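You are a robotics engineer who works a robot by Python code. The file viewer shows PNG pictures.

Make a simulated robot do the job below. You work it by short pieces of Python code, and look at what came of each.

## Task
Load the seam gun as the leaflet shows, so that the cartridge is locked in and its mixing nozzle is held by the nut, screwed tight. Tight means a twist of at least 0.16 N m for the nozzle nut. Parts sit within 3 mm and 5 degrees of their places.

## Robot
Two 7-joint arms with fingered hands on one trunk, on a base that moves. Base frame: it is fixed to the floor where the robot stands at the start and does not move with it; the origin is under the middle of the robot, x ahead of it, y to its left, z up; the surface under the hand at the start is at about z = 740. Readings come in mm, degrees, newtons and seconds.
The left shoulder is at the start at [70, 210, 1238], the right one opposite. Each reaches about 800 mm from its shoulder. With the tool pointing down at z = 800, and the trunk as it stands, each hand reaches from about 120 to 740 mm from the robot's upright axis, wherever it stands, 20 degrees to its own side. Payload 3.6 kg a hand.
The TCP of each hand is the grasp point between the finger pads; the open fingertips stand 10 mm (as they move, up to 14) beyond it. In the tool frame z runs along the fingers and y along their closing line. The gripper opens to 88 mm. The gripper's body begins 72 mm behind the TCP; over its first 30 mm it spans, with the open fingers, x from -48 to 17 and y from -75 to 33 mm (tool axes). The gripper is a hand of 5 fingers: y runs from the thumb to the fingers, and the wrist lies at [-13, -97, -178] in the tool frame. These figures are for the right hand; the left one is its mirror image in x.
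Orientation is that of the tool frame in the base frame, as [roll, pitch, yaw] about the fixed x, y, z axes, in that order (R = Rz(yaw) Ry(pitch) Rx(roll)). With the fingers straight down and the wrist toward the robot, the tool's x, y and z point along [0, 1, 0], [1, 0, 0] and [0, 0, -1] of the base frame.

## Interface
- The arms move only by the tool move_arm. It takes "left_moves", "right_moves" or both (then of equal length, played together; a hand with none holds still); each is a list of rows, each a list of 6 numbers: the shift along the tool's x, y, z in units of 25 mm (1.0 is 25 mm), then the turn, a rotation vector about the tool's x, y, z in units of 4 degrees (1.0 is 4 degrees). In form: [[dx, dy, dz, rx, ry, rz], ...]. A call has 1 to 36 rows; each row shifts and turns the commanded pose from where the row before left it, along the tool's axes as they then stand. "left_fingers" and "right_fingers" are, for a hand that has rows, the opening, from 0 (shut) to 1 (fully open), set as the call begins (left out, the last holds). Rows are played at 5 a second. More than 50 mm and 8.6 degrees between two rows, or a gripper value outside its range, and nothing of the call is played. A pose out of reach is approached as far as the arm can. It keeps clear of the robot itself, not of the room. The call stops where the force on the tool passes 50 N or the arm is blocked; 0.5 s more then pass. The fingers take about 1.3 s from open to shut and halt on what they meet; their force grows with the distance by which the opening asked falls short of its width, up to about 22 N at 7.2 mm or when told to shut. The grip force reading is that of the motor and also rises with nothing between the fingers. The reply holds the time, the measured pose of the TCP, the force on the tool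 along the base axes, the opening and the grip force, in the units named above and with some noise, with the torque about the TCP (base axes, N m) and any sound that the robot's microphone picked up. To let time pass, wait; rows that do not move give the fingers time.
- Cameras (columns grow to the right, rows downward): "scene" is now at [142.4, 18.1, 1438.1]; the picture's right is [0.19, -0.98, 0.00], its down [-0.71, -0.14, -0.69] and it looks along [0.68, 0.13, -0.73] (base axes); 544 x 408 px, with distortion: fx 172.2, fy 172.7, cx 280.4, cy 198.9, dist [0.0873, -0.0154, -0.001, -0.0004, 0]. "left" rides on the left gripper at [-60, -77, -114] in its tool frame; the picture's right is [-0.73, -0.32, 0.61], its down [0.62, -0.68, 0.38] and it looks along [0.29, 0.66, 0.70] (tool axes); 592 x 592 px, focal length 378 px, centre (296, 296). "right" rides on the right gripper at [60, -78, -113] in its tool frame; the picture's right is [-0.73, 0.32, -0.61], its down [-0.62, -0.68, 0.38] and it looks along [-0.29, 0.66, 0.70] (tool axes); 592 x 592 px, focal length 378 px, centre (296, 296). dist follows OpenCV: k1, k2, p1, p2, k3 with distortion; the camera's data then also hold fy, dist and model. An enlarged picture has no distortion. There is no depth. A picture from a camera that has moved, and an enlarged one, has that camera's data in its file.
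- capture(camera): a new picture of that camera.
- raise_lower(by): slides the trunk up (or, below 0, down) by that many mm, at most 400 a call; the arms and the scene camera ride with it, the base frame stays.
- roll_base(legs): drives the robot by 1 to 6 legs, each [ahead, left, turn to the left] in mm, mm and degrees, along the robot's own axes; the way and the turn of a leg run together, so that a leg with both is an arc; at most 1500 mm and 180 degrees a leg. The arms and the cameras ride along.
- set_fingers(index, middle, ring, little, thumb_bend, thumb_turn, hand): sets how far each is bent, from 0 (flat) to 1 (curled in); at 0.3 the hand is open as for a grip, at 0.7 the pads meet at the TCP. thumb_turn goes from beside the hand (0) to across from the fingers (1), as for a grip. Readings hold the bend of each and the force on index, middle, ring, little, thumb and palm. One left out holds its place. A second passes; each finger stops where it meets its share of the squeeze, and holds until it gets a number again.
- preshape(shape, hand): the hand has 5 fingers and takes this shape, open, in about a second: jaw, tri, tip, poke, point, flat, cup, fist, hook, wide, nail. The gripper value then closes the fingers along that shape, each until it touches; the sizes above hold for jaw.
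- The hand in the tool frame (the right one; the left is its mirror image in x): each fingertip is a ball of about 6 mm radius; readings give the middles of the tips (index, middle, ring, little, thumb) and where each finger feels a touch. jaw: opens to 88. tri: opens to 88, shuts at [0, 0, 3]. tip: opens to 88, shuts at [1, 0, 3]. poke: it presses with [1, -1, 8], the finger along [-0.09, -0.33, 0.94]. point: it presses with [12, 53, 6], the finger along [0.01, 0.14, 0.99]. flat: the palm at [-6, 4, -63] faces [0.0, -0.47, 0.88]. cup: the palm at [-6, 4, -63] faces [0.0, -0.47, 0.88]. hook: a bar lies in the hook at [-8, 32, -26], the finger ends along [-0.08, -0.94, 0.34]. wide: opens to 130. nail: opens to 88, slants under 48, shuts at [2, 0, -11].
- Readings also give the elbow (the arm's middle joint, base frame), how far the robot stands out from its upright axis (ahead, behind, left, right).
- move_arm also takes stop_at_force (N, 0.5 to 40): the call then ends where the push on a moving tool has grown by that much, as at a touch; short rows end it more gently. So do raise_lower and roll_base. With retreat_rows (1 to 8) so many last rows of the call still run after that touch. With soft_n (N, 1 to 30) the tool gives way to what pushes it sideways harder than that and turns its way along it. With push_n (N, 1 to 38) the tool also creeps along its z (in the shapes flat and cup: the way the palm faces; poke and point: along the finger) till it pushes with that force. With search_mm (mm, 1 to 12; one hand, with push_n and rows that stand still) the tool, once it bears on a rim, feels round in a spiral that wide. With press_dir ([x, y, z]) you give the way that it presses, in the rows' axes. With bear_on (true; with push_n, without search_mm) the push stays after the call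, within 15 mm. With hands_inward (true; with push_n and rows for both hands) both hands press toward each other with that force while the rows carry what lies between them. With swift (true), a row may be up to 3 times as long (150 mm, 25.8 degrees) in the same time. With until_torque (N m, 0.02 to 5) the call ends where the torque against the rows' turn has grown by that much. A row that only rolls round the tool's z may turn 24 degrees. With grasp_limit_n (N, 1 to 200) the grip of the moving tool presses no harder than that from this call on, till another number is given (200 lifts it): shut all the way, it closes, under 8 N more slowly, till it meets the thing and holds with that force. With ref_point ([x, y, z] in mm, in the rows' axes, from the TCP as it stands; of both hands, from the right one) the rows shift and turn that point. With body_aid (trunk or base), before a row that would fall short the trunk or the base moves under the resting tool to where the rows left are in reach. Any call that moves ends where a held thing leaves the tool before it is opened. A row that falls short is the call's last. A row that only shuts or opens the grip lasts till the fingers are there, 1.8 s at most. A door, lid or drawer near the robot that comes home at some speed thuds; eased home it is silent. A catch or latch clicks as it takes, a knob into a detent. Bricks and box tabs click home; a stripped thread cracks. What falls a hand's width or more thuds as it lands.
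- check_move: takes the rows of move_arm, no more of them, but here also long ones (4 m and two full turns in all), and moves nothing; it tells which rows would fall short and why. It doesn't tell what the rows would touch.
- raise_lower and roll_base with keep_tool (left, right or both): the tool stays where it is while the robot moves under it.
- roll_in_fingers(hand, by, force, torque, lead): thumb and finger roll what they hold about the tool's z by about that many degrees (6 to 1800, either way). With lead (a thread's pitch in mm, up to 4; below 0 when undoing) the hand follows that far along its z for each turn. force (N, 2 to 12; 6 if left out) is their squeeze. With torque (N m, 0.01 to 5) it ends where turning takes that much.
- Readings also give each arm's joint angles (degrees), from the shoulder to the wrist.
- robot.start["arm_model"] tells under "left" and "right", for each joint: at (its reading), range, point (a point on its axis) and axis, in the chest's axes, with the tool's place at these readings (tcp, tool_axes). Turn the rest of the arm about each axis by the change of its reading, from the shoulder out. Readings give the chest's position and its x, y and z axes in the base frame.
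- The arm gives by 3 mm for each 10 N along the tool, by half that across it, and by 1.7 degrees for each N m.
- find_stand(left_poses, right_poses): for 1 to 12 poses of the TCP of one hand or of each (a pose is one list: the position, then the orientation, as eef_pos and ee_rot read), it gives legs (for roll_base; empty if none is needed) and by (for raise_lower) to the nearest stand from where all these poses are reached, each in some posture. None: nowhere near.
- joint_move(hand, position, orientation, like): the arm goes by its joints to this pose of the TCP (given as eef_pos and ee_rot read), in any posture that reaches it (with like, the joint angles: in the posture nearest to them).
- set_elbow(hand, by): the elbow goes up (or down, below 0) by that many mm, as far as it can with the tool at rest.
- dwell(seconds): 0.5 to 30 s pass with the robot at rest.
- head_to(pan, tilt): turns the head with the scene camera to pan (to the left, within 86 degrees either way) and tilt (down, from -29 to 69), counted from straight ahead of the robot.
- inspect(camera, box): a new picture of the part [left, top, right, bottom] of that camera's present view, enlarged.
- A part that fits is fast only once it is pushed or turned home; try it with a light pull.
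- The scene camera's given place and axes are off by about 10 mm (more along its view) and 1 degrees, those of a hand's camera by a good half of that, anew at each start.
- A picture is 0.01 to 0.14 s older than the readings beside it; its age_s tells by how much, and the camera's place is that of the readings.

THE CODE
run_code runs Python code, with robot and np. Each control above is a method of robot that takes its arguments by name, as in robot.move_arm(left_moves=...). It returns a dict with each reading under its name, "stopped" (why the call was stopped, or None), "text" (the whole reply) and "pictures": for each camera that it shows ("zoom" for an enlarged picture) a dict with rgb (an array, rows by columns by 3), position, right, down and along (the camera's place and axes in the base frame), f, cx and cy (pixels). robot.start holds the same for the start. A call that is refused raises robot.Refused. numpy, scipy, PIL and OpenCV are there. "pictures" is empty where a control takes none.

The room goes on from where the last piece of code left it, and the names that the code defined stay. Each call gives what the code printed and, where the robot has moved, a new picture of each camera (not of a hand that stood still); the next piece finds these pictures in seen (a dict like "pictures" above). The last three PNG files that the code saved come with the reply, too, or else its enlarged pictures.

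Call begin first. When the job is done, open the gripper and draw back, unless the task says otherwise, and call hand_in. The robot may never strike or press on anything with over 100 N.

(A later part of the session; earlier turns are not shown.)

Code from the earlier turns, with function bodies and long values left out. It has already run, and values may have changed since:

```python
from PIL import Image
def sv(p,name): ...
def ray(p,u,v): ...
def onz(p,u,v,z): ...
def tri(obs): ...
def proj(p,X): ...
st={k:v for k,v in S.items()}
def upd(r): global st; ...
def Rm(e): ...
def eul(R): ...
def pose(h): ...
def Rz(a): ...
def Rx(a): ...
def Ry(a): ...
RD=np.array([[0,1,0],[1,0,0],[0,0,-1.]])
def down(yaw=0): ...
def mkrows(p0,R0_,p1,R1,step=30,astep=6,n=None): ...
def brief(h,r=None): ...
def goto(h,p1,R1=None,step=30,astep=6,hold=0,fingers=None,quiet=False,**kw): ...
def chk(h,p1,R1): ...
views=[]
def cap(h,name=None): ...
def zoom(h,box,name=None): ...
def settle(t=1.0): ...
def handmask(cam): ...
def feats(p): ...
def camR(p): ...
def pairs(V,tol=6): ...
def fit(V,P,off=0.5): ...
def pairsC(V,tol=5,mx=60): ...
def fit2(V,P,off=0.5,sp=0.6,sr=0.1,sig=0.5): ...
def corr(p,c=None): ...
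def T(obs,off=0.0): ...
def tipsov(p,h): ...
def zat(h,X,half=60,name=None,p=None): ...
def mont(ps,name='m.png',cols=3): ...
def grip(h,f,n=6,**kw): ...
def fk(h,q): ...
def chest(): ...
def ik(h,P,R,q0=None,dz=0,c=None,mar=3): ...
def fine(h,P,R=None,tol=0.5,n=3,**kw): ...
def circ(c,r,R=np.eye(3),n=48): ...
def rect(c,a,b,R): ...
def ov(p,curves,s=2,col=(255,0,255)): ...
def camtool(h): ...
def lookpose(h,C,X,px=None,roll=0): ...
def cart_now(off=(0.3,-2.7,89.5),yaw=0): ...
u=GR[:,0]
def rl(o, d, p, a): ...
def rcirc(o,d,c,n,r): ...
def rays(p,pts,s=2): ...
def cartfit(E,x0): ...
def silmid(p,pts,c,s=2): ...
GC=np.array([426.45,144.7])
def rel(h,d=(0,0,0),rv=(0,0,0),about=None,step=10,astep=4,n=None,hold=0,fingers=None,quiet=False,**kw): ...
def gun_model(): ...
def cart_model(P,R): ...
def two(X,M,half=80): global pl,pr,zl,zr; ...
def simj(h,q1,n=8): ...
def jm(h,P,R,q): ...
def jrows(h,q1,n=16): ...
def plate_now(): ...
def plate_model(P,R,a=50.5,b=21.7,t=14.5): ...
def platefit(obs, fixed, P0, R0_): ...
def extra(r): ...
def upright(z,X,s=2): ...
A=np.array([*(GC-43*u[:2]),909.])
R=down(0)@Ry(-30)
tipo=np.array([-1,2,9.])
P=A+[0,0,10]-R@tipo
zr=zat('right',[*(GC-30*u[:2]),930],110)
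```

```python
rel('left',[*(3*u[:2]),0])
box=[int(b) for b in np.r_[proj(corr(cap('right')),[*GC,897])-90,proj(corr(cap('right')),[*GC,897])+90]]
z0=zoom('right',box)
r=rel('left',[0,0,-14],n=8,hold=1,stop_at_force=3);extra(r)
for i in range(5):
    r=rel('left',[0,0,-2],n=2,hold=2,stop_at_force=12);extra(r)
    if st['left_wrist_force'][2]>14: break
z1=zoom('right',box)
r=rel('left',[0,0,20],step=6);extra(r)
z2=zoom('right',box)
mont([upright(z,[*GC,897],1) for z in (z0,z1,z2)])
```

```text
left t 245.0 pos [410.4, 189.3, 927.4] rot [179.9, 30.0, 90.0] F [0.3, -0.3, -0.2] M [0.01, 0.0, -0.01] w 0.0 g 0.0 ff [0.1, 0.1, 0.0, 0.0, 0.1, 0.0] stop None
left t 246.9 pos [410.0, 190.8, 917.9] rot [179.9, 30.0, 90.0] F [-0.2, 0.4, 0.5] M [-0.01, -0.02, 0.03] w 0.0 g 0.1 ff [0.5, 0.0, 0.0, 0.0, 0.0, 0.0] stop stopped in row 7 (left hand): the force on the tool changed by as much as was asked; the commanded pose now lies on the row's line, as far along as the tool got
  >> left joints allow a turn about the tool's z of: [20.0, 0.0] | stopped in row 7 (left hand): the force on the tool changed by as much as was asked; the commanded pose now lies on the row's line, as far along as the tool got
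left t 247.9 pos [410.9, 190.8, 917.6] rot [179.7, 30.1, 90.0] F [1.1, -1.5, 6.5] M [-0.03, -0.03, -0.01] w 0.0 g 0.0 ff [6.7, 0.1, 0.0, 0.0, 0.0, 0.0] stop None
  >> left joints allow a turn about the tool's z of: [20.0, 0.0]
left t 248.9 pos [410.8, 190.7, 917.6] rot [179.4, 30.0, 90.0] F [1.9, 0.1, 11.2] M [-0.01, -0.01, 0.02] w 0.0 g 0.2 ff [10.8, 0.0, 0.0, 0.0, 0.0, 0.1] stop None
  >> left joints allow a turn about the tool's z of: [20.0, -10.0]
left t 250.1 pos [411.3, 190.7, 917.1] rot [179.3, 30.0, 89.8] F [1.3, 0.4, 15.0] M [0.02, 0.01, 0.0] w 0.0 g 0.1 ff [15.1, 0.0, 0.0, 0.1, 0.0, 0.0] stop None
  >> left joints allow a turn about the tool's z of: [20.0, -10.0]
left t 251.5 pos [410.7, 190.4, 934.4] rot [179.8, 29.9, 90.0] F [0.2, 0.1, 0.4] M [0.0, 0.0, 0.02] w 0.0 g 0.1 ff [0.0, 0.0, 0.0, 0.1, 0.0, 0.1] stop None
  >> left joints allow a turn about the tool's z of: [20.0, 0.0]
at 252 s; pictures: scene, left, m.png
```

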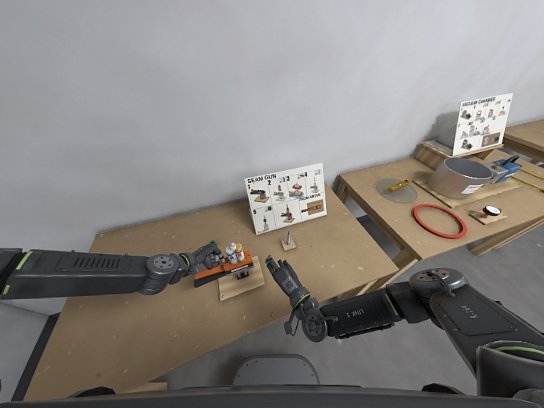

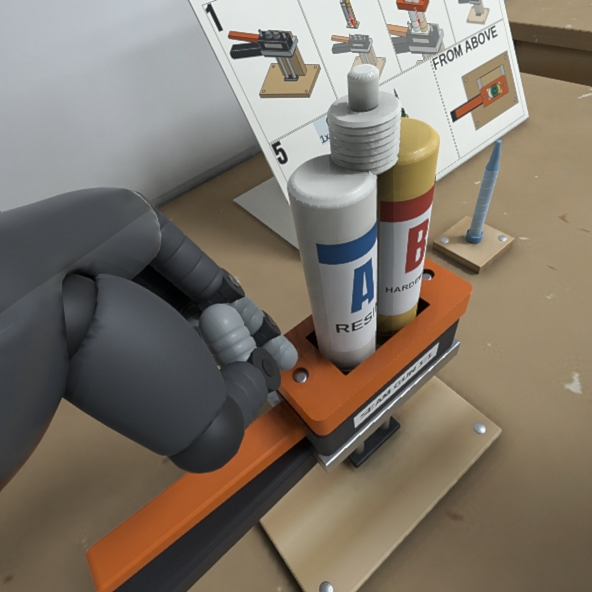

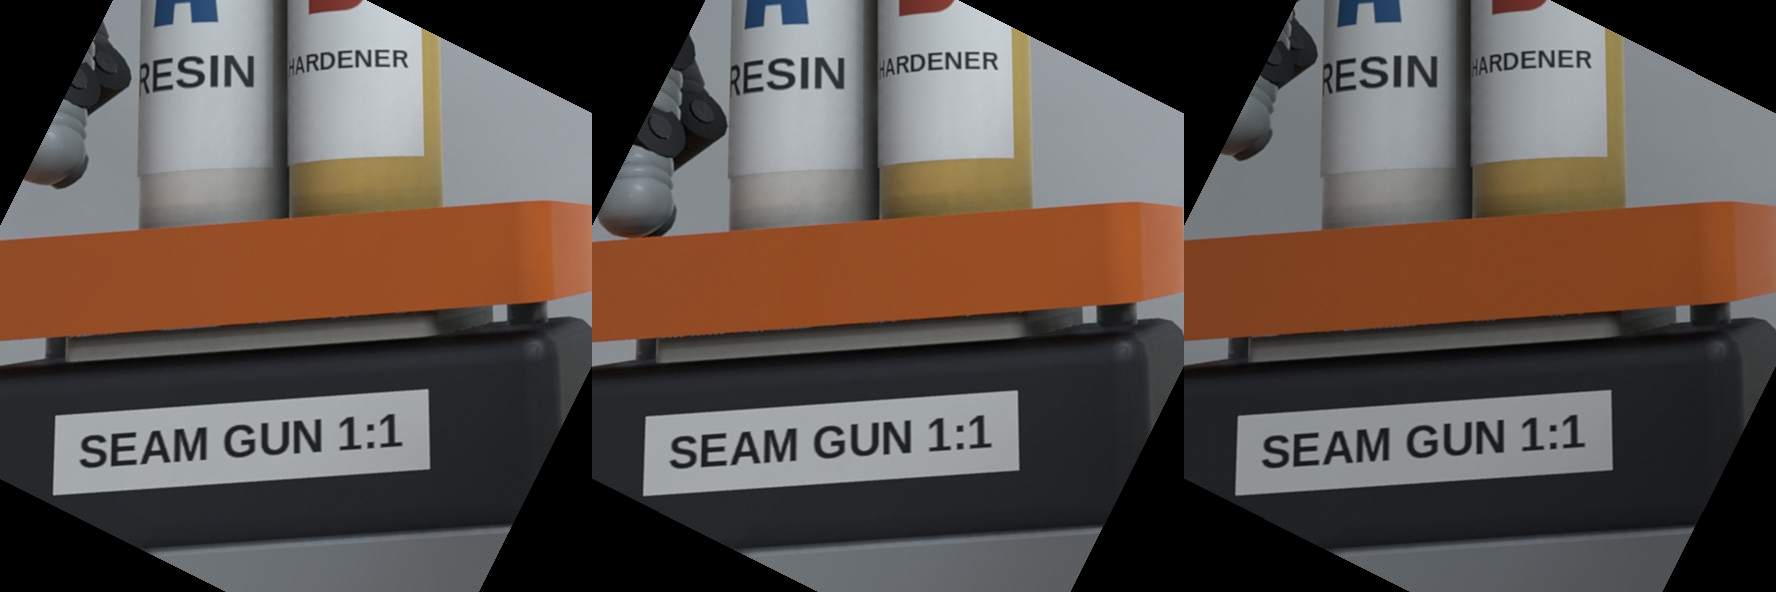

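```python
rel('left',[*(-70*u[:2]),40],step=15)
upd(robot.preshape(shape='poke',hand='right'))
B=np.array([*(GC+41*u[:2]),909.])
R=down(19)@Ry(30);tipo=np.array([1,2,9.]);P=B+[0,0,10]-R@tipo
print(chk('right',P+[*(55*u[:2]),35],R))
goto('right',P+[*(55*u[:2]),35],R,step=20,stop_at_force=4)
goto('right',P,R,step=10,stop_at_force=3); settle(0.5)
r=rel('right',[0,0,-14],n=8,hold=1,stop_at_force=3);extra(r)
for i in range(5):
    r=rel('right',[0,0,-2],n=2,hold=2,stop_at_force=12);extra(r)
    if st['right_wrist_force'][2]>14: break
mont([cap('left'),cap('right')])
r=rel('right',[0,0,20],step=6);extra(r)
r=rel('right',[*(60*u[:2]),10],step=15)
```

```text
left t 252.9 pos [395.8, 234.6, 957.6] rot [179.7, 29.9, 89.9] F [-0.4, -0.7, 0.6] M [-0.02, 0.03, -0.01] w 0.0 g 0.0 ff [0.0, 0.0, 0.0, 0.0, 0.0, 0.0] stop None
every row is in reach
right fingertips at the last pose, as now bent (base frame): [[461.0, 53.0, 959.0], [462.0, 23.0, 991.0], [464.0, 8.0, 989.0], [467.0, -3.0, 987.0], [460.0, 42.0, 993.0]]
right t 258.6 pos [457.0, 48.9, 962.0] rot [179.9, -29.9, 108.7] F [0.7, 0.5, -0.4] M [0.01, -0.03, -0.03] w 0.0 g 0.0 ff [0.0, 0.1, 0.0, 0.0, 0.1, 0.0] stop None
right t 261.6 pos [439.6, 99.3, 924.7] rot [-179.9, -29.9, 109.1] F [-1.0, -0.4, 0.5] M [0.0, -0.02, -0.02] w 0.0 g 0.1 ff [0.0, 0.0, 0.0, 0.0, 0.1, 0.0] stop None
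right t 264.2 pos [440.0, 100.5, 916.8] rot [-179.9, -29.9, 109.1] F [-0.6, 0.6, 0.6] M [0.0, 0.01, -0.05] w 0.0 g 0.2 ff [1.6, 0.1, 0.1, 0.0, 0.1, 0.0] stop stopped in row 8 (right hand): the force on the tool changed by as much as was asked; the commanded pose now lies on the row's line, as far along as the tool got
  >> right joints allow a turn about the tool's z of: [140.0, -130.0] | stopped in row 8 (right hand): the force on the tool changed by as much as was asked; the commanded pose now lies on the row's line, as far along as the tool got
right t 265.2 pos [440.1, 101.3, 916.0] rot [179.9, -30.0, 109.3] F [-0.5, 3.9, 3.8] M [0.01, -0.02, 0.04] w 0.0 g 0.0 ff [6.4, 0.1, 0.0, 0.0, 0.0, 0.1] stop None
  >> right joints allow a turn about the tool's z of: [140.0, -130.0]
right t 266.7 pos [441.7, 101.5, 915.1] rot [179.8, -30.0, 109.3] F [3.9, 2.8, 5.9] M [0.04, -0.05, 0.0] w 0.0 g 0.1 ff [8.4, 0.0, 0.0, 0.0, 0.0, 0.0] stop None
  >> right joints allow a turn about the tool's z of: [140.0, -120.0]
right t 268.1 pos [441.9, 102.0, 914.6] rot [179.8, -29.9, 109.3] F [3.2, 6.7, 9.4] M [0.07, -0.03, -0.02] w 0.0 g 0.2 ff [23.5, 0.0, 0.1, 0.0, 0.1, 0.0] stop None
  >> right joints allow a turn about the tool's z of: [140.0, -120.0]
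right t 269.1 pos [441.3, 101.5, 913.8] rot [179.6, -30.1, 109.5] F [4.1, 5.5, 14.1] M [0.07, 0.01, 0.0] w 0.0 g 0.1 ff [26.1, 0.0, 0.0, 0.0, 0.0, 0.1] stop None
  >> right joints allow a turn about the tool's z of: [140.0, -120.0]
right t 270.5 pos [439.9, 99.6, 928.2] rot [-179.8, -29.9, 109.1] F [0.9, 0.0, -0.3] M [-0.03, 0.01, 0.0] w 0.0 g 0.2 ff [0.0, 0.1, 0.0, 0.0, 0.0, 0.0] stop None
  >> right joints allow a turn about the tool's z of: [140.0, -130.0]
right t 272.0 pos [458.5, 43.6, 938.0] rot [-179.9, -30.1, 109.2] F [-0.3, -0.7, 0.0] M [-0.02, -0.01, 0.01] w 0.0 g 0.0 ff [0.0, 0.1, 0.0, 0.0, 0.0, 0.1] stop None
at 272 s; pictures: scene, right, left, m.png
```

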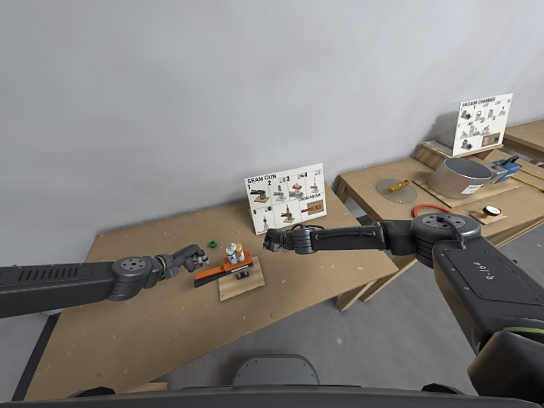

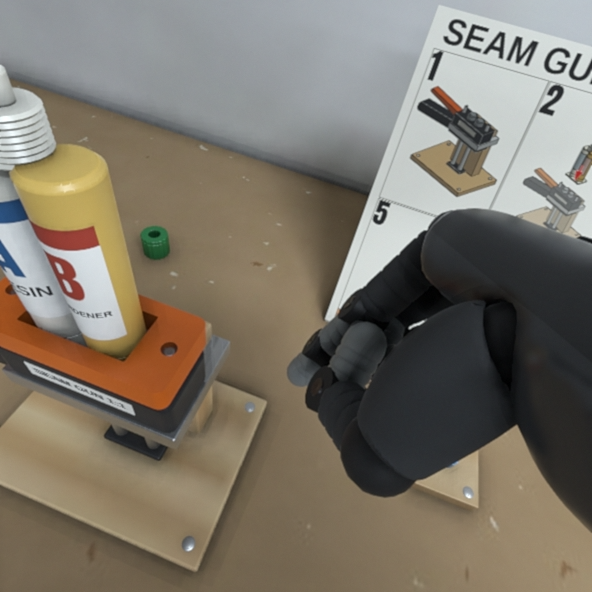

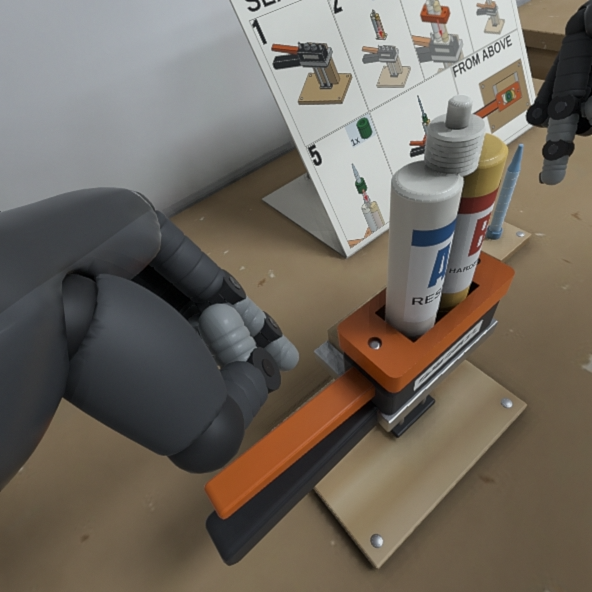

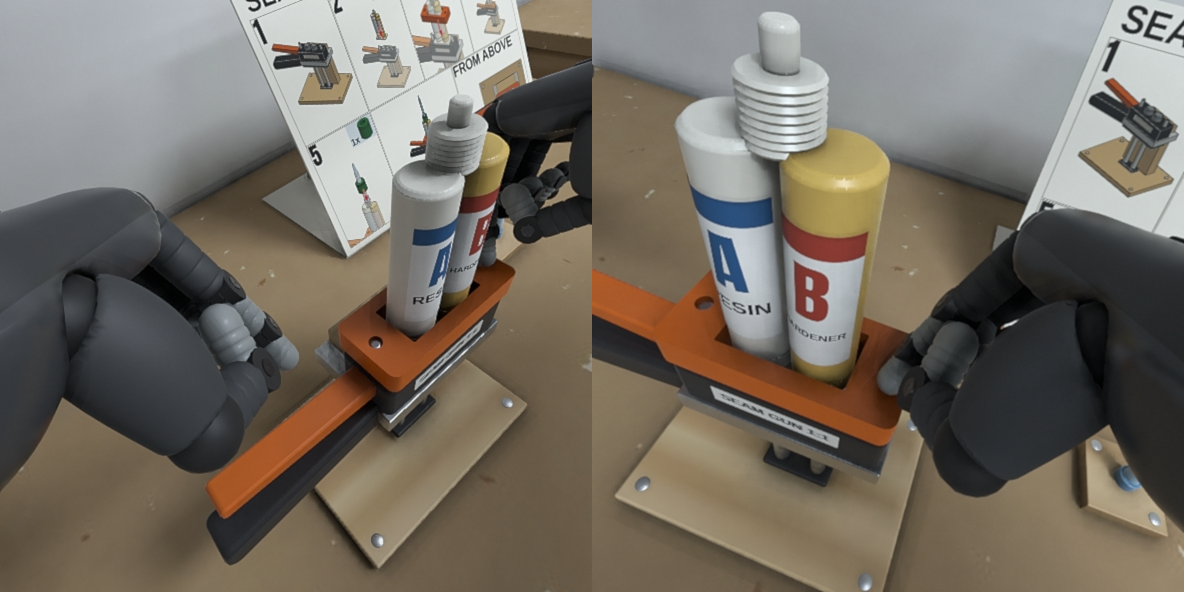

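```python
a=views[-2]['rgb'];b=cap('left')['rgb']
cr_=lambda im:np.array(Image.fromarray(im[230:430,330:530]).resize((800,800),Image.LANCZOS))
mont([cr_(a),cr_(b)])
```

```text
at 272 s; pictures: m.png
```

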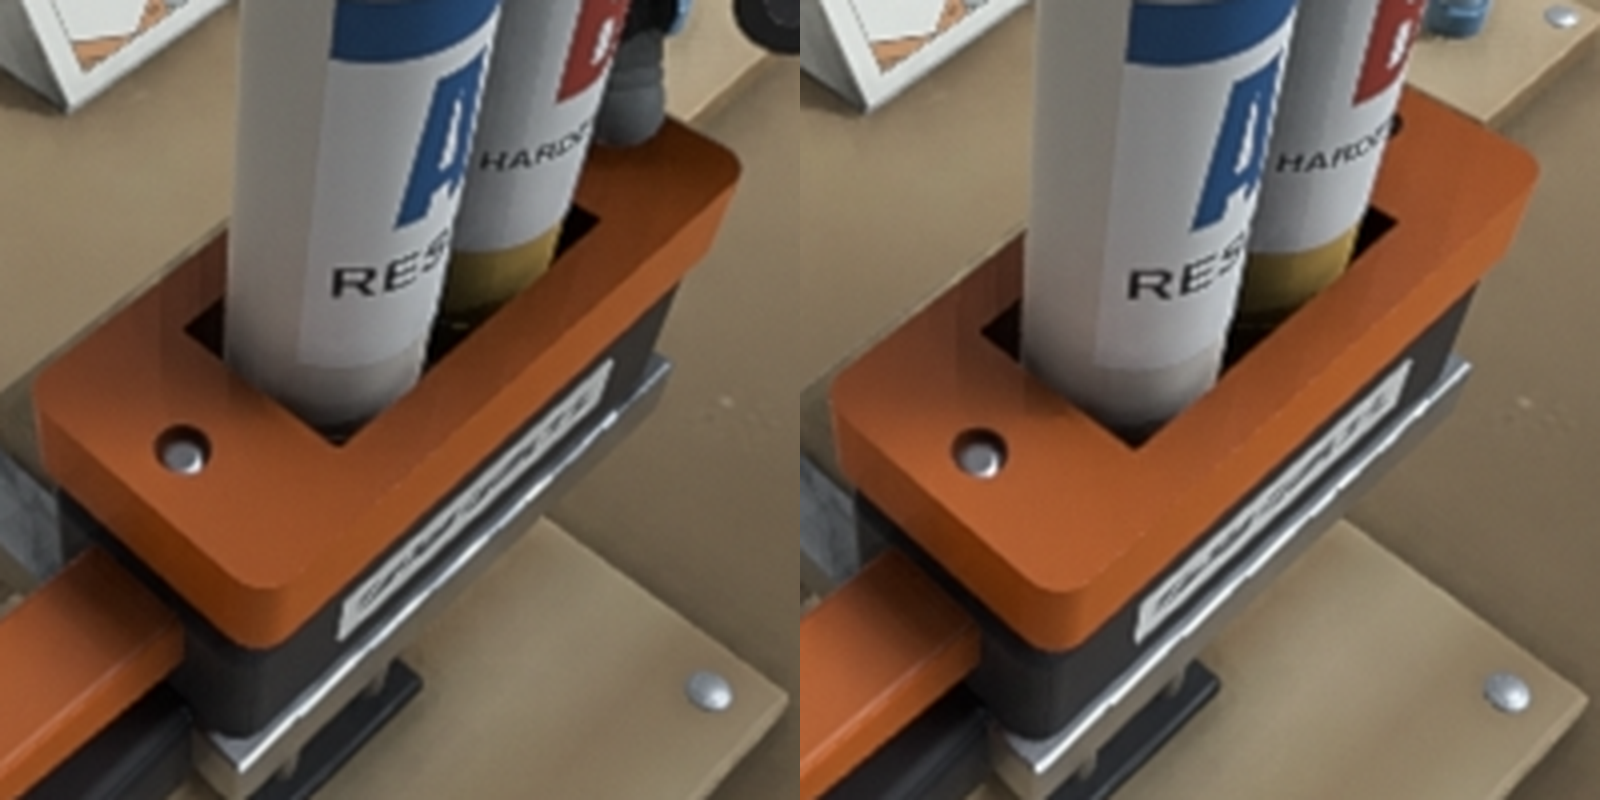

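```python
upd(robot.preshape(shape='tri',hand='right'))
NZ=[];NV=[]
for pos,R in [([520,-60,930],down(0)),([560,-130,900],Rz(50)@Ry(-20)@RD)]:
    t=chk('right',pos,R); print(t.split('\n')[0])
    if 'every' in t:
        r=goto('right',pos,R); settle()
        p=cap('right');NV.append(p); NZ.append(zat('right',[580,-55,815],110,p=p))
Image.fromarray(ov(NZ[0],[])).save('l.png');Image.fromarray(ov(NZ[1],[])).save('r.png')
```

```text
every row is in reach
right t 274.6 pos [518.7, -61.2, 930.6] rot [179.9, -0.2, 90.2] F [0.4, -0.5, -0.4] M [0.01, 0.01, 0.0] w 87.5 g 0.1 ff [0.1, 0.0, 0.0, 0.0, 0.0, 0.0] stop None
every row is in reach
right t 278.1 pos [561.4, -132.1, 898.6] rot [160.5, -0.3, 140.0] F [0.3, -0.5, 0.7] M [-0.01, -0.01, 0.0] w 87.5 g 0.0 ff [0.0, 0.1, 0.1, 0.1, 0.0, 0.0] stop None
at 279 s; pictures: scene, right, l.png, r.png
```

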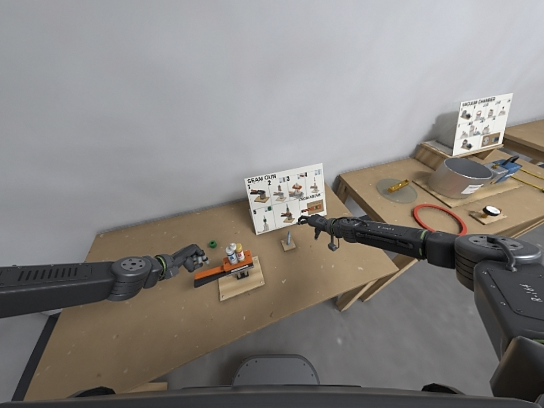

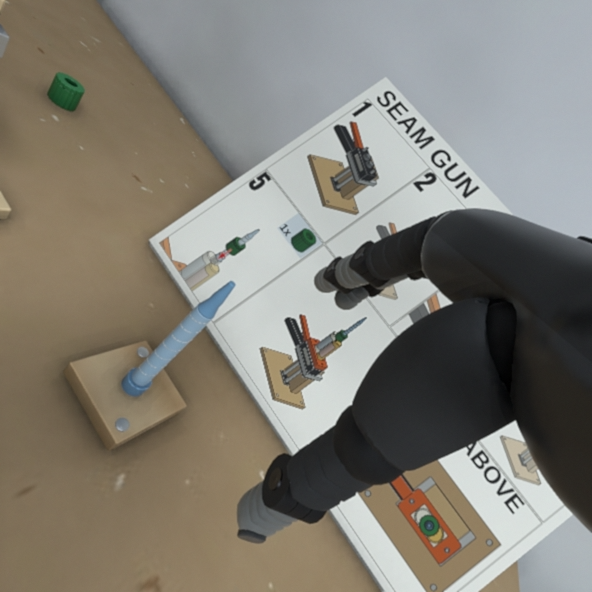

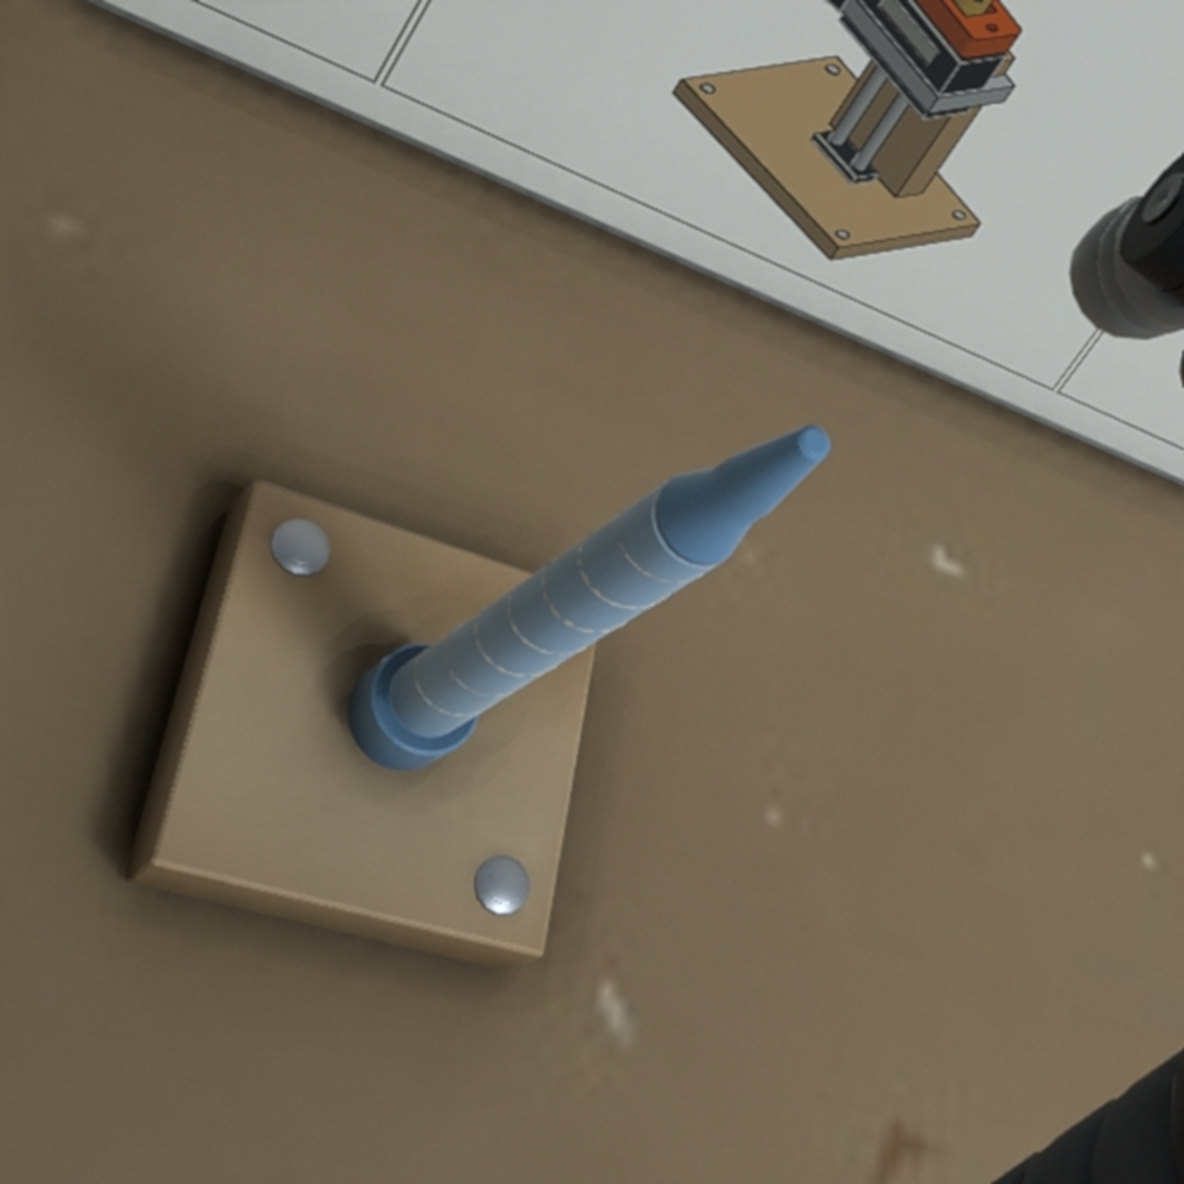

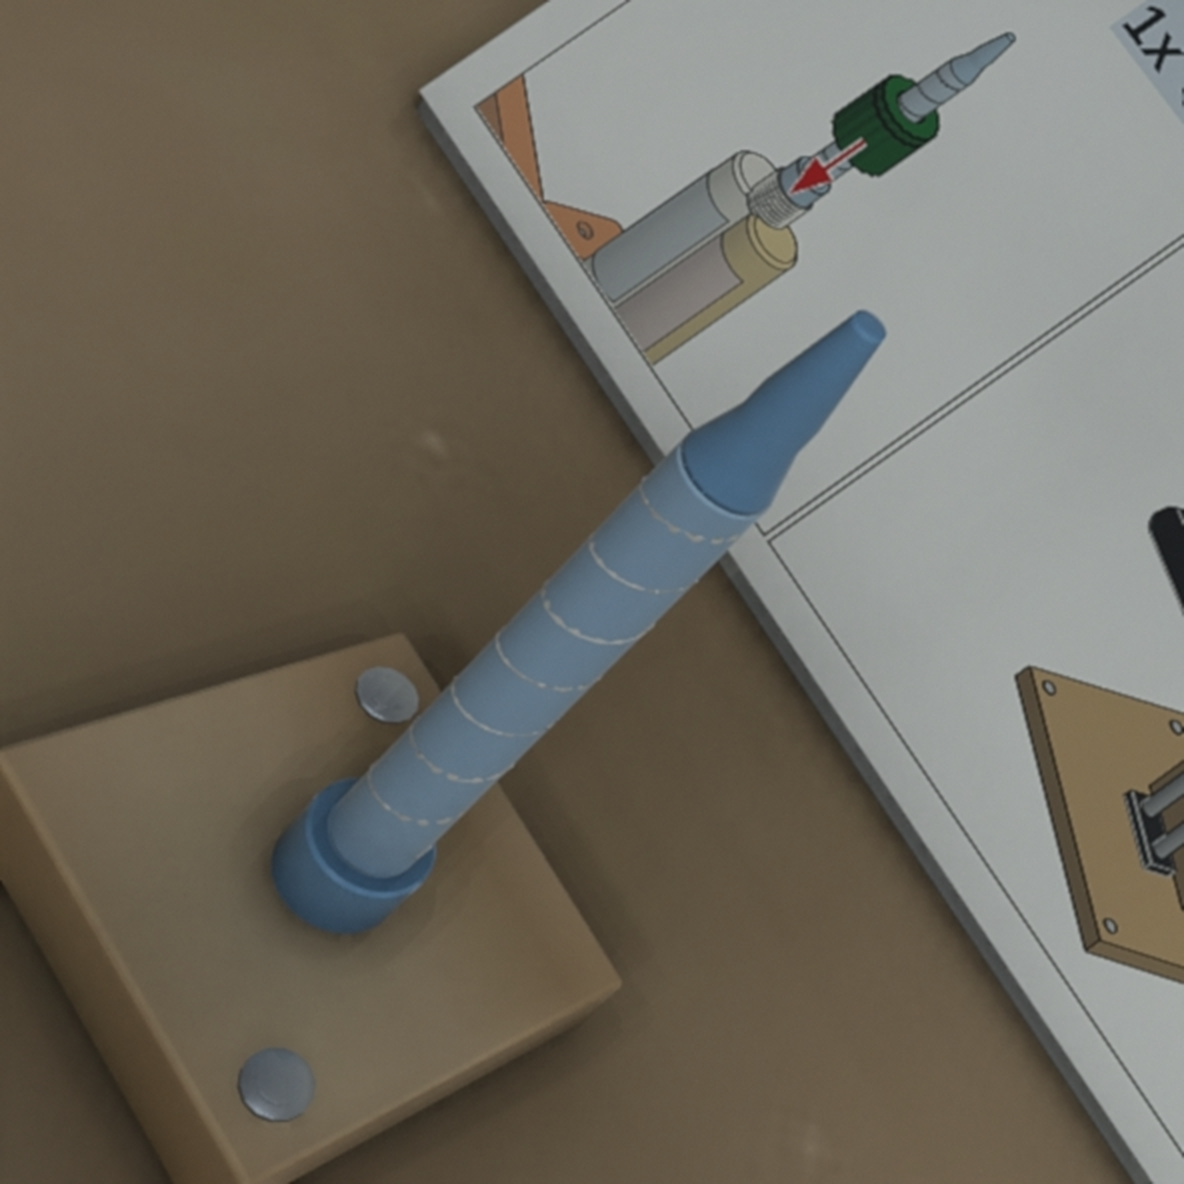

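```python
def T2(o): return T([(p,a/2,b/2) for p,a,b in o])
tip=T2([(NZ[0],813,443),(NZ[1],869,325)]);print('tip',tip)
print('screw1',T2([(NZ[0],301,546),(NZ[1],387,693)]),'screw2',T2([(NZ[0],502,884),(NZ[1],276,1084)]))
print('corner',T2([(NZ[0],152,861),(NZ[1],1,752)]),T2([(NZ[0],257,482),(NZ[1],400,634)]))
NC=tip[0][:2]
print(silmid(NZ[0],[(440,641),(490,706),(640,500),(690,582)],NC),silmid(NZ[1],[(380,762),(460,820),(660,468),(745,535)],NC))
def noz_model(P,R=np.eye(3)):
    f=lambda z:np.array(P,float)+R@np.array([0,0,z])
    return [circ(f(z),r,R) for z,r in[(0,8),(9,8),(9,5.5),(85,5.5),(110,1.7)]]
M=noz_model([*NC,tip[0][2]-110])
Image.fromarray(ov(NZ[1],M)).save('r.png')
```

```text
tip (array([581.27, -54.88, 865.28]), [0.27, 0.27])
screw1 (array([594.2 , -28.22, 752.22]), [0.26, 0.26]) screw2 (array([568.43, -81.78, 751.89]), [0.23, 0.23])
corner (array([544.06, -36.96, 750.78]), [0.07, 0.07]) (array([599.3 , -17.42, 750.92]), [0.24, 0.24])
[np.float64(5.726294877483906), np.float64(-5.984178492235533), np.float64(5.8890562030678995), np.float64(-5.976632567834353)] [np.float64(5.554478134526573), np.float64(-6.338479454692293), np.float64(5.536732146430498), np.float64(-6.1504323417613005)]
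at 279 s; pictures: r.png
```

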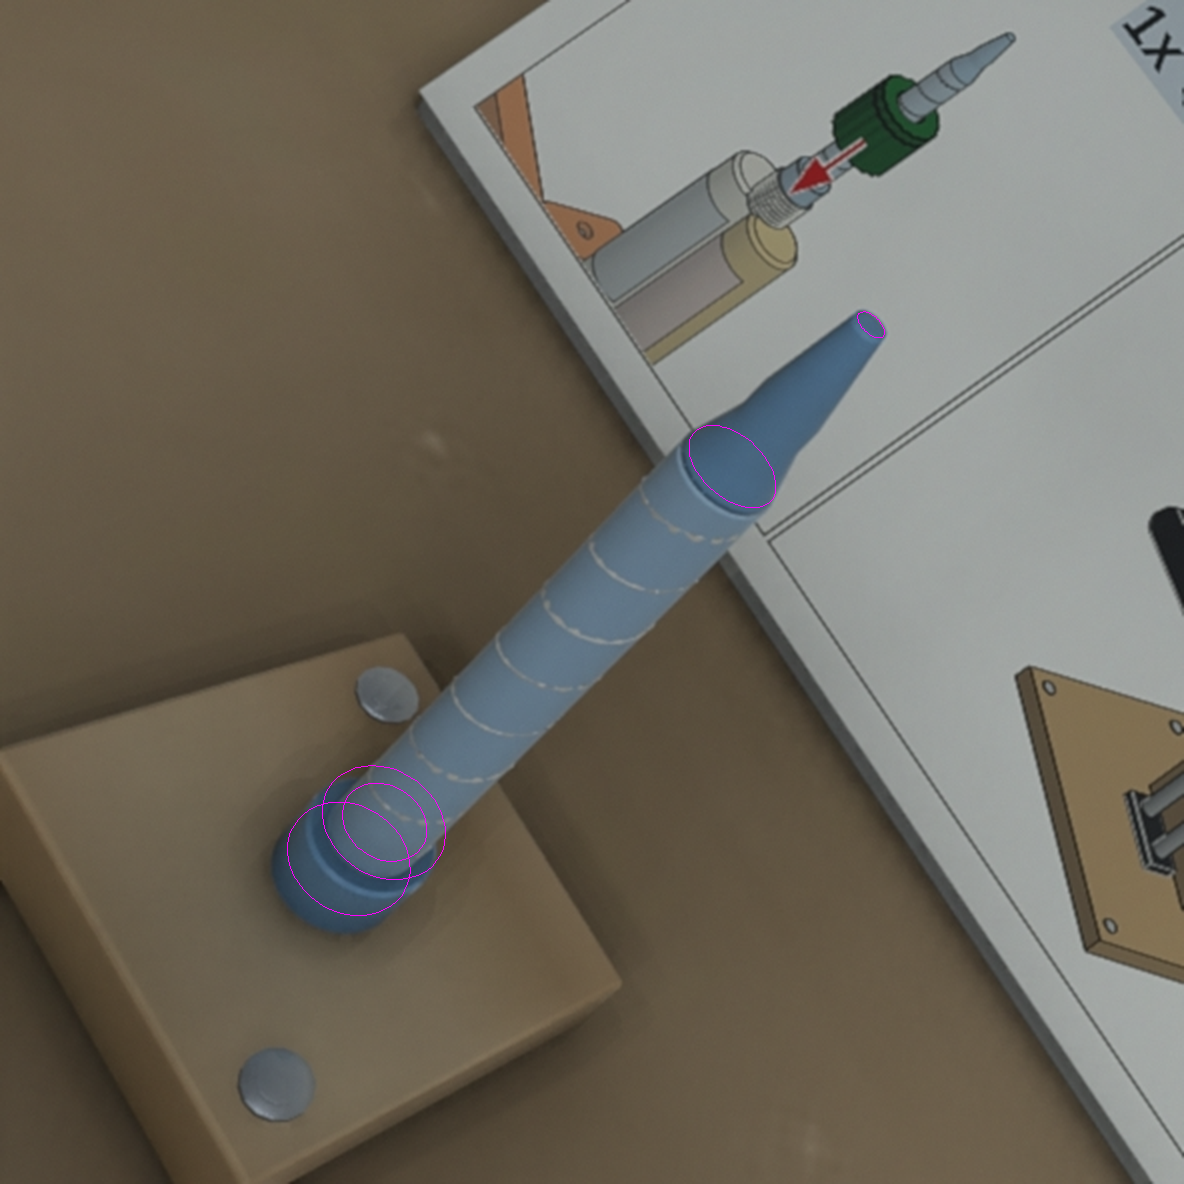

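```python
def noz_model(P,R=np.eye(3)):
    f=lambda z:np.array(P,float)+R@np.array([0,0,z])
    return [circ(f(z),r,R) for z,r in[(0,8.3),(9.5,8.3),(9.5,5.9),(88,5.9),(113.8,1.7)]]
NC=np.array([581.2,-54.9]);Rn=down(35)
for P in ([*NC,828],[*NC,900],[*GC,1120],[*GC,1083]): print(ik('right',P,Rn))
ty=Rn[:,1]
Pn=np.array([*NC,828])+1.5*ty
print(chk('right',Pn+[0,0,60],Rn).split('\n')[0])
goto('right',Pn+[0,0,60],Rn,fingers=0.5)
goto('right',Pn,Rn,step=10,stop_at_force=2); settle(); brief('right'); print(st['right_fingertips'])
z=zoom('right',[150,230,450,530]); p0,R0_=pose('right')
Image.fromarray(ov(z,noz_model([*NC,751.5])+[circ(p0+R0_@t,6.5) for t in np.array(st['right_fingertips'])[[0,1,4]]])).save('r.png')
```

```text
(array([  77.44,    7.69, -143.77,   58.9 ,   25.82,   -6.58,   95.6 ]), 0.0025436997444781458)
(array([  89.15,   12.91, -141.79,   74.46,   40.78,  -11.98,   81.46]), 0.0034583981167094113)
(array([  98.64,    4.56, -102.08,  106.  ,   58.18,  -64.35,   77.55]), 0.0018782327818065608)
(array([  95.7 ,    3.51, -106.22,  105.01,   53.22,  -61.88,   80.45]), 0.0020785646021534813)
every row is in reach
right t 280.6 pos [583.8, -52.1, 890.8] rot [179.6, 0.3, 124.7] F [-0.3, 0.2, -0.3] M [-0.02, 0.0, 0.01] w 43.0 g 0.0 ff [0.0, 0.0, 0.0, 0.0, 0.1, 0.1] stop None
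right t 283.6 pos [581.4, -54.7, 825.3] rot [-179.8, 0.0, 124.9] F [0.4, 0.2, 0.3] M [0.0, 0.03, -0.01] w 43.9 g 0.1 ff [0.1, 0.1, 0.1, 0.0, 0.0, 0.0] stop None
right t 284.6 pos [581.4, -54.4, 825.4] rot [-179.8, 0.1, 124.9] F [0.4, -0.4, 0.0] M [0.0, -0.05, -0.03] w 43.9 g 0.1 ff [0.0, 0.1, 0.0, 0.1, 0.0, 0.0] stop None
[[7.3, 28.0, 4.1], [-7.1, 28.3, 4.2], [-20.3, -5.9, -46.0], [-31.2, -6.6, -51.2], [0.8, -29.0, 2.3]]
at 285 s; pictures: scene, right, r.png
```

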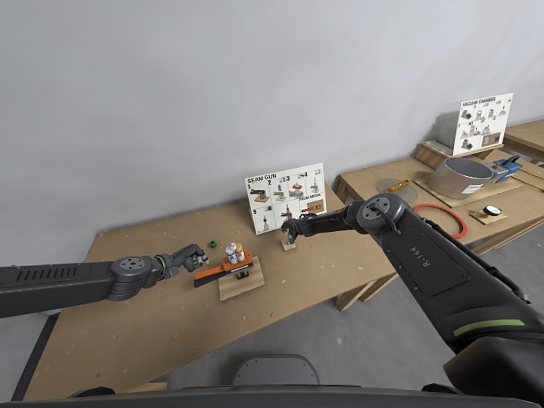

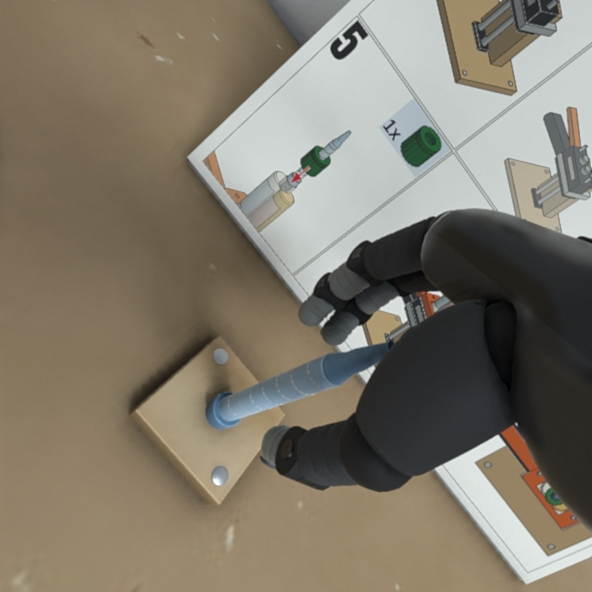

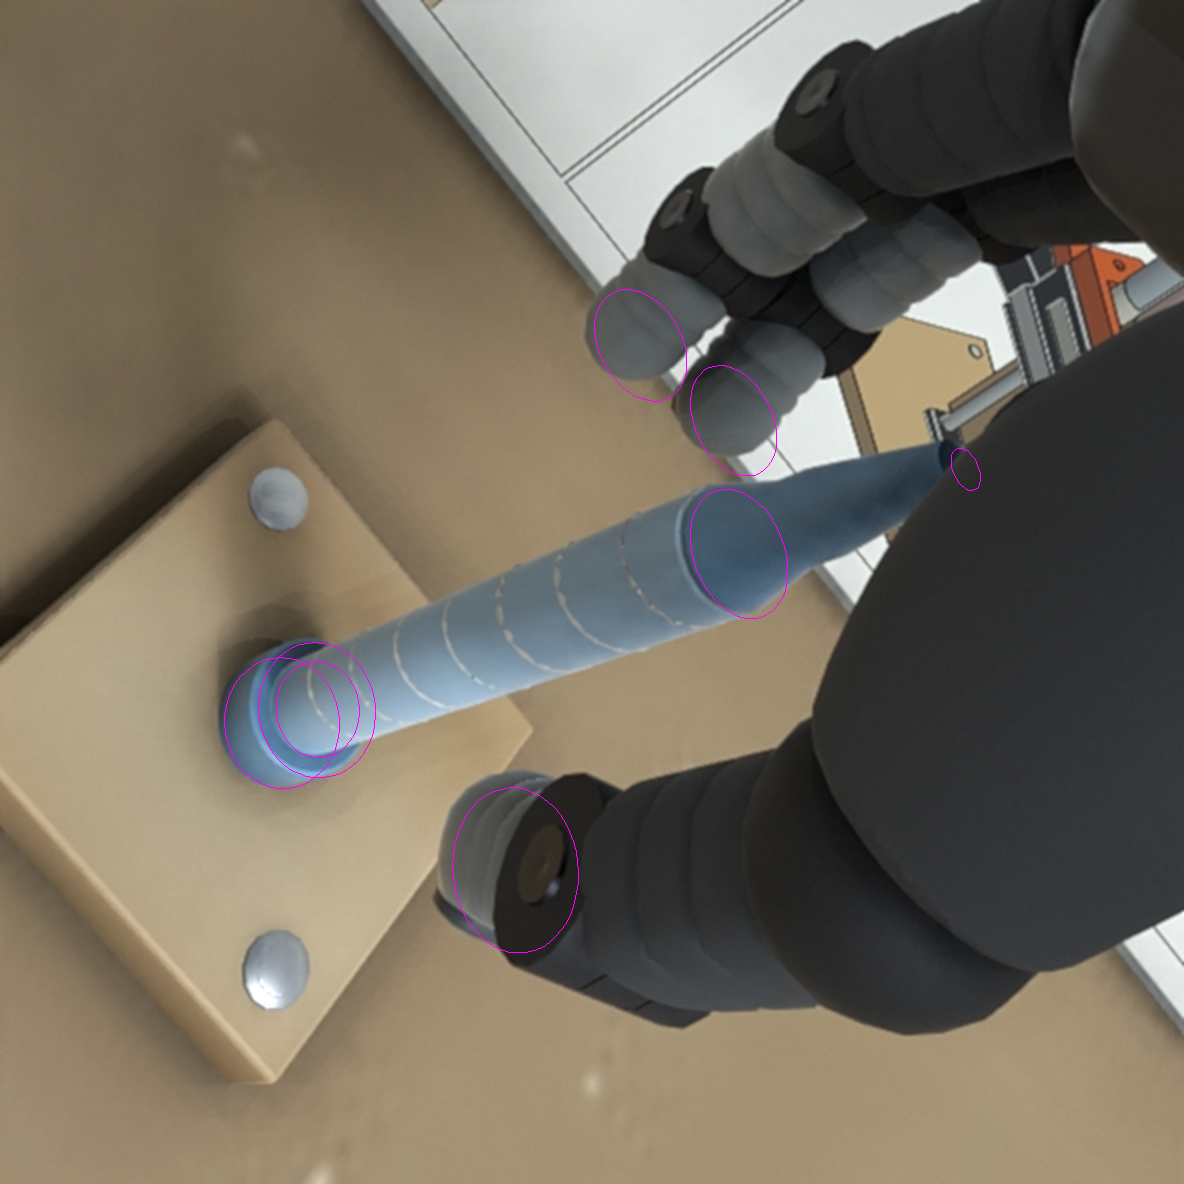

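```python
r=grip('right',0.2,4); brief('right')
r=grip('right',0.0,7,grasp_limit_n=4); brief('right'); print(r['right_fingertips'],r.get('right_touch'))
r=grip('right',0.0,4,grasp_limit_n=8); brief('right'); print(r['right_fingertips'],r.get('right_touch'))
zA=zoom('right',[150,230,450,530]);p_g,R_g=pose('right')
Image.fromarray(ov(zA,noz_model([*NC,751.5]))).save('r.png')
```

```text
right t 286.4 pos [581.4, -54.4, 825.4] rot [-179.8, 0.1, 124.9] F [0.1, 0.4, -0.3] M [-0.03, -0.03, -0.01] w 17.8 g 0.0 ff [0.0, 0.0, 0.0, 0.0, 0.0, 0.1] stop None
right t 288.6 pos [581.4, -54.4, 825.7] rot [-179.8, 0.1, 124.9] F [-0.7, 0.9, 0.9] M [-0.02, -0.02, 0.02] w 2.7 g 3.9 ff [1.2, 3.5, 0.0, 0.0, 4.2, 0.0] stop None
[[7.1, 6.1, 3.3], [-7.6, 8.4, 4.0], [-20.3, -5.2, -51.1], [-30.4, -6.4, -55.5], [-0.1, -9.9, 3.0]] [[3.2, 3.0, 1.6], [-5.7, 5.5, 3.9], None, None, [-1.0, -5.8, 2.5]]
right t 289.5 pos [581.5, -54.4, 825.5] rot [-179.8, 0.1, 124.9] F [0.3, 0.3, 0.6] M [-0.02, 0.01, -0.01] w 3.7 g 7.8 ff [2.3, 7.5, 0.0, 0.1, 8.2, 0.1] stop None
[[7.1, 6.1, 3.3], [-6.2, 8.2, 3.1], [-20.8, -3.8, -55.6], [-30.7, -4.6, -58.9], [-0.1, -9.9, 3.0]] [[3.1, 3.2, 3.2], [-5.1, 4.9, 3.1], None, None, [-1.0, -6.3, 2.2]]
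at 290 s; pictures: scene, right, r.png
```

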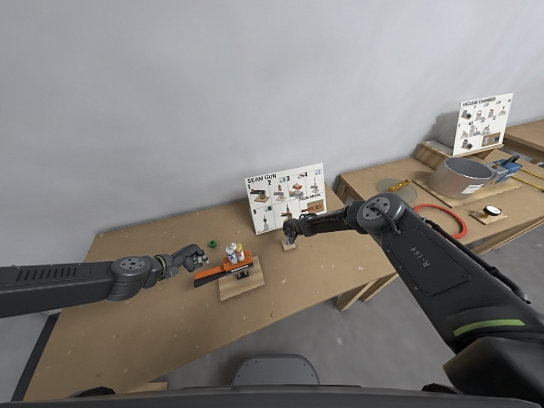

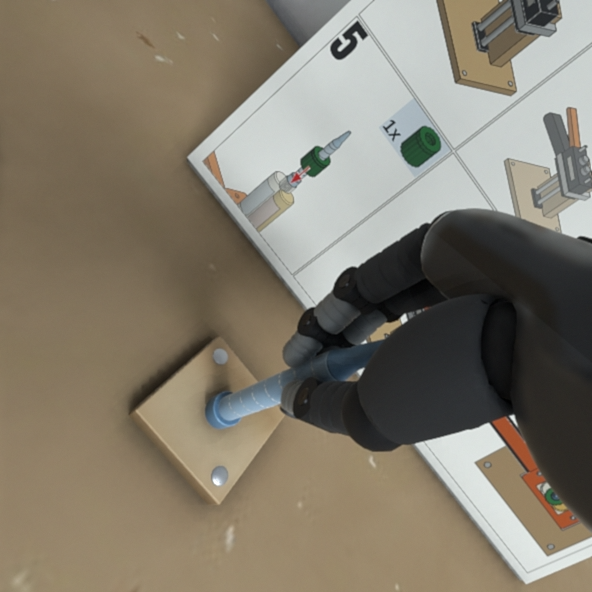

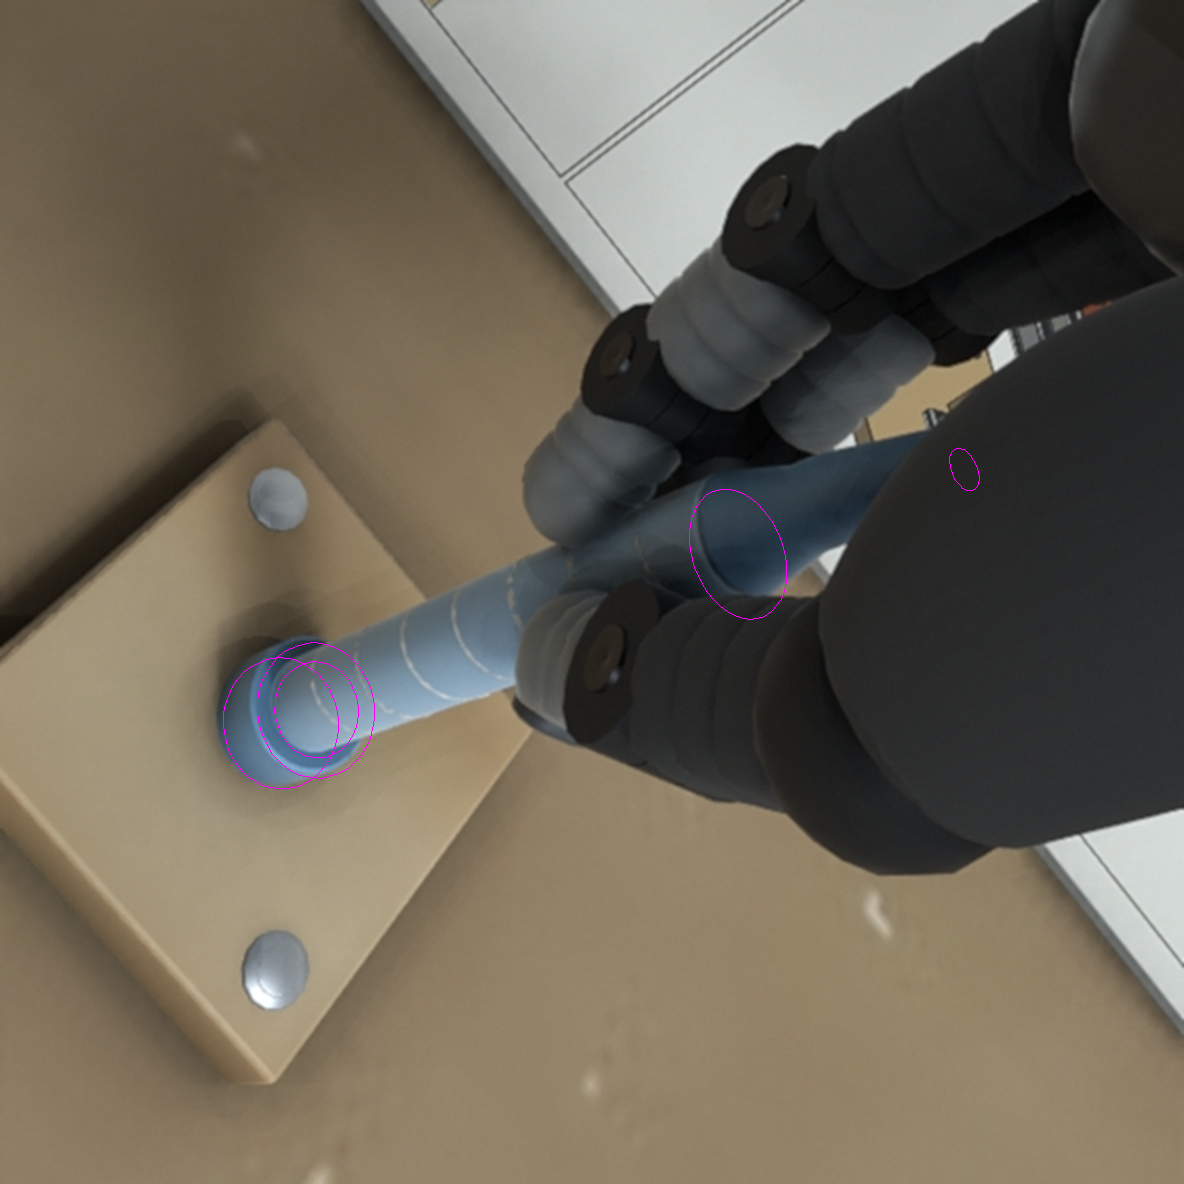

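```python
r=rel('right',[0,0,25],n=10,stop_at_force=5);extra(r); settle(); brief('right')
zB=zoom('right',[150,230,450,530])
mont([zA,zB,(zA['rgb']//2+zB['rgb']//2)])
```

```text
right t 292.1 pos [581.4, -55.6, 851.1] rot [-179.9, 0.0, 124.9] F [0.2, 0.9, -0.5] M [0.03, 0.0, -0.05] w 2.5 g 8.0 ff [2.2, 7.9, 0.1, 0.0, 8.0, 0.0] stop None
  >> right joints allow a turn about the tool's z of: [100.0, -10.0]
right t 293.1 pos [581.5, -55.8, 851.1] rot [-179.7, 0.0, 124.9] F [0.2, -0.3, -0.3] M [0.02, 0.01, 0.0] w 2.5 g 7.8 ff [2.3, 7.9, 0.1, 0.1, 8.1, 0.0] stop None
at 293 s; pictures: scene, right, m.png
```

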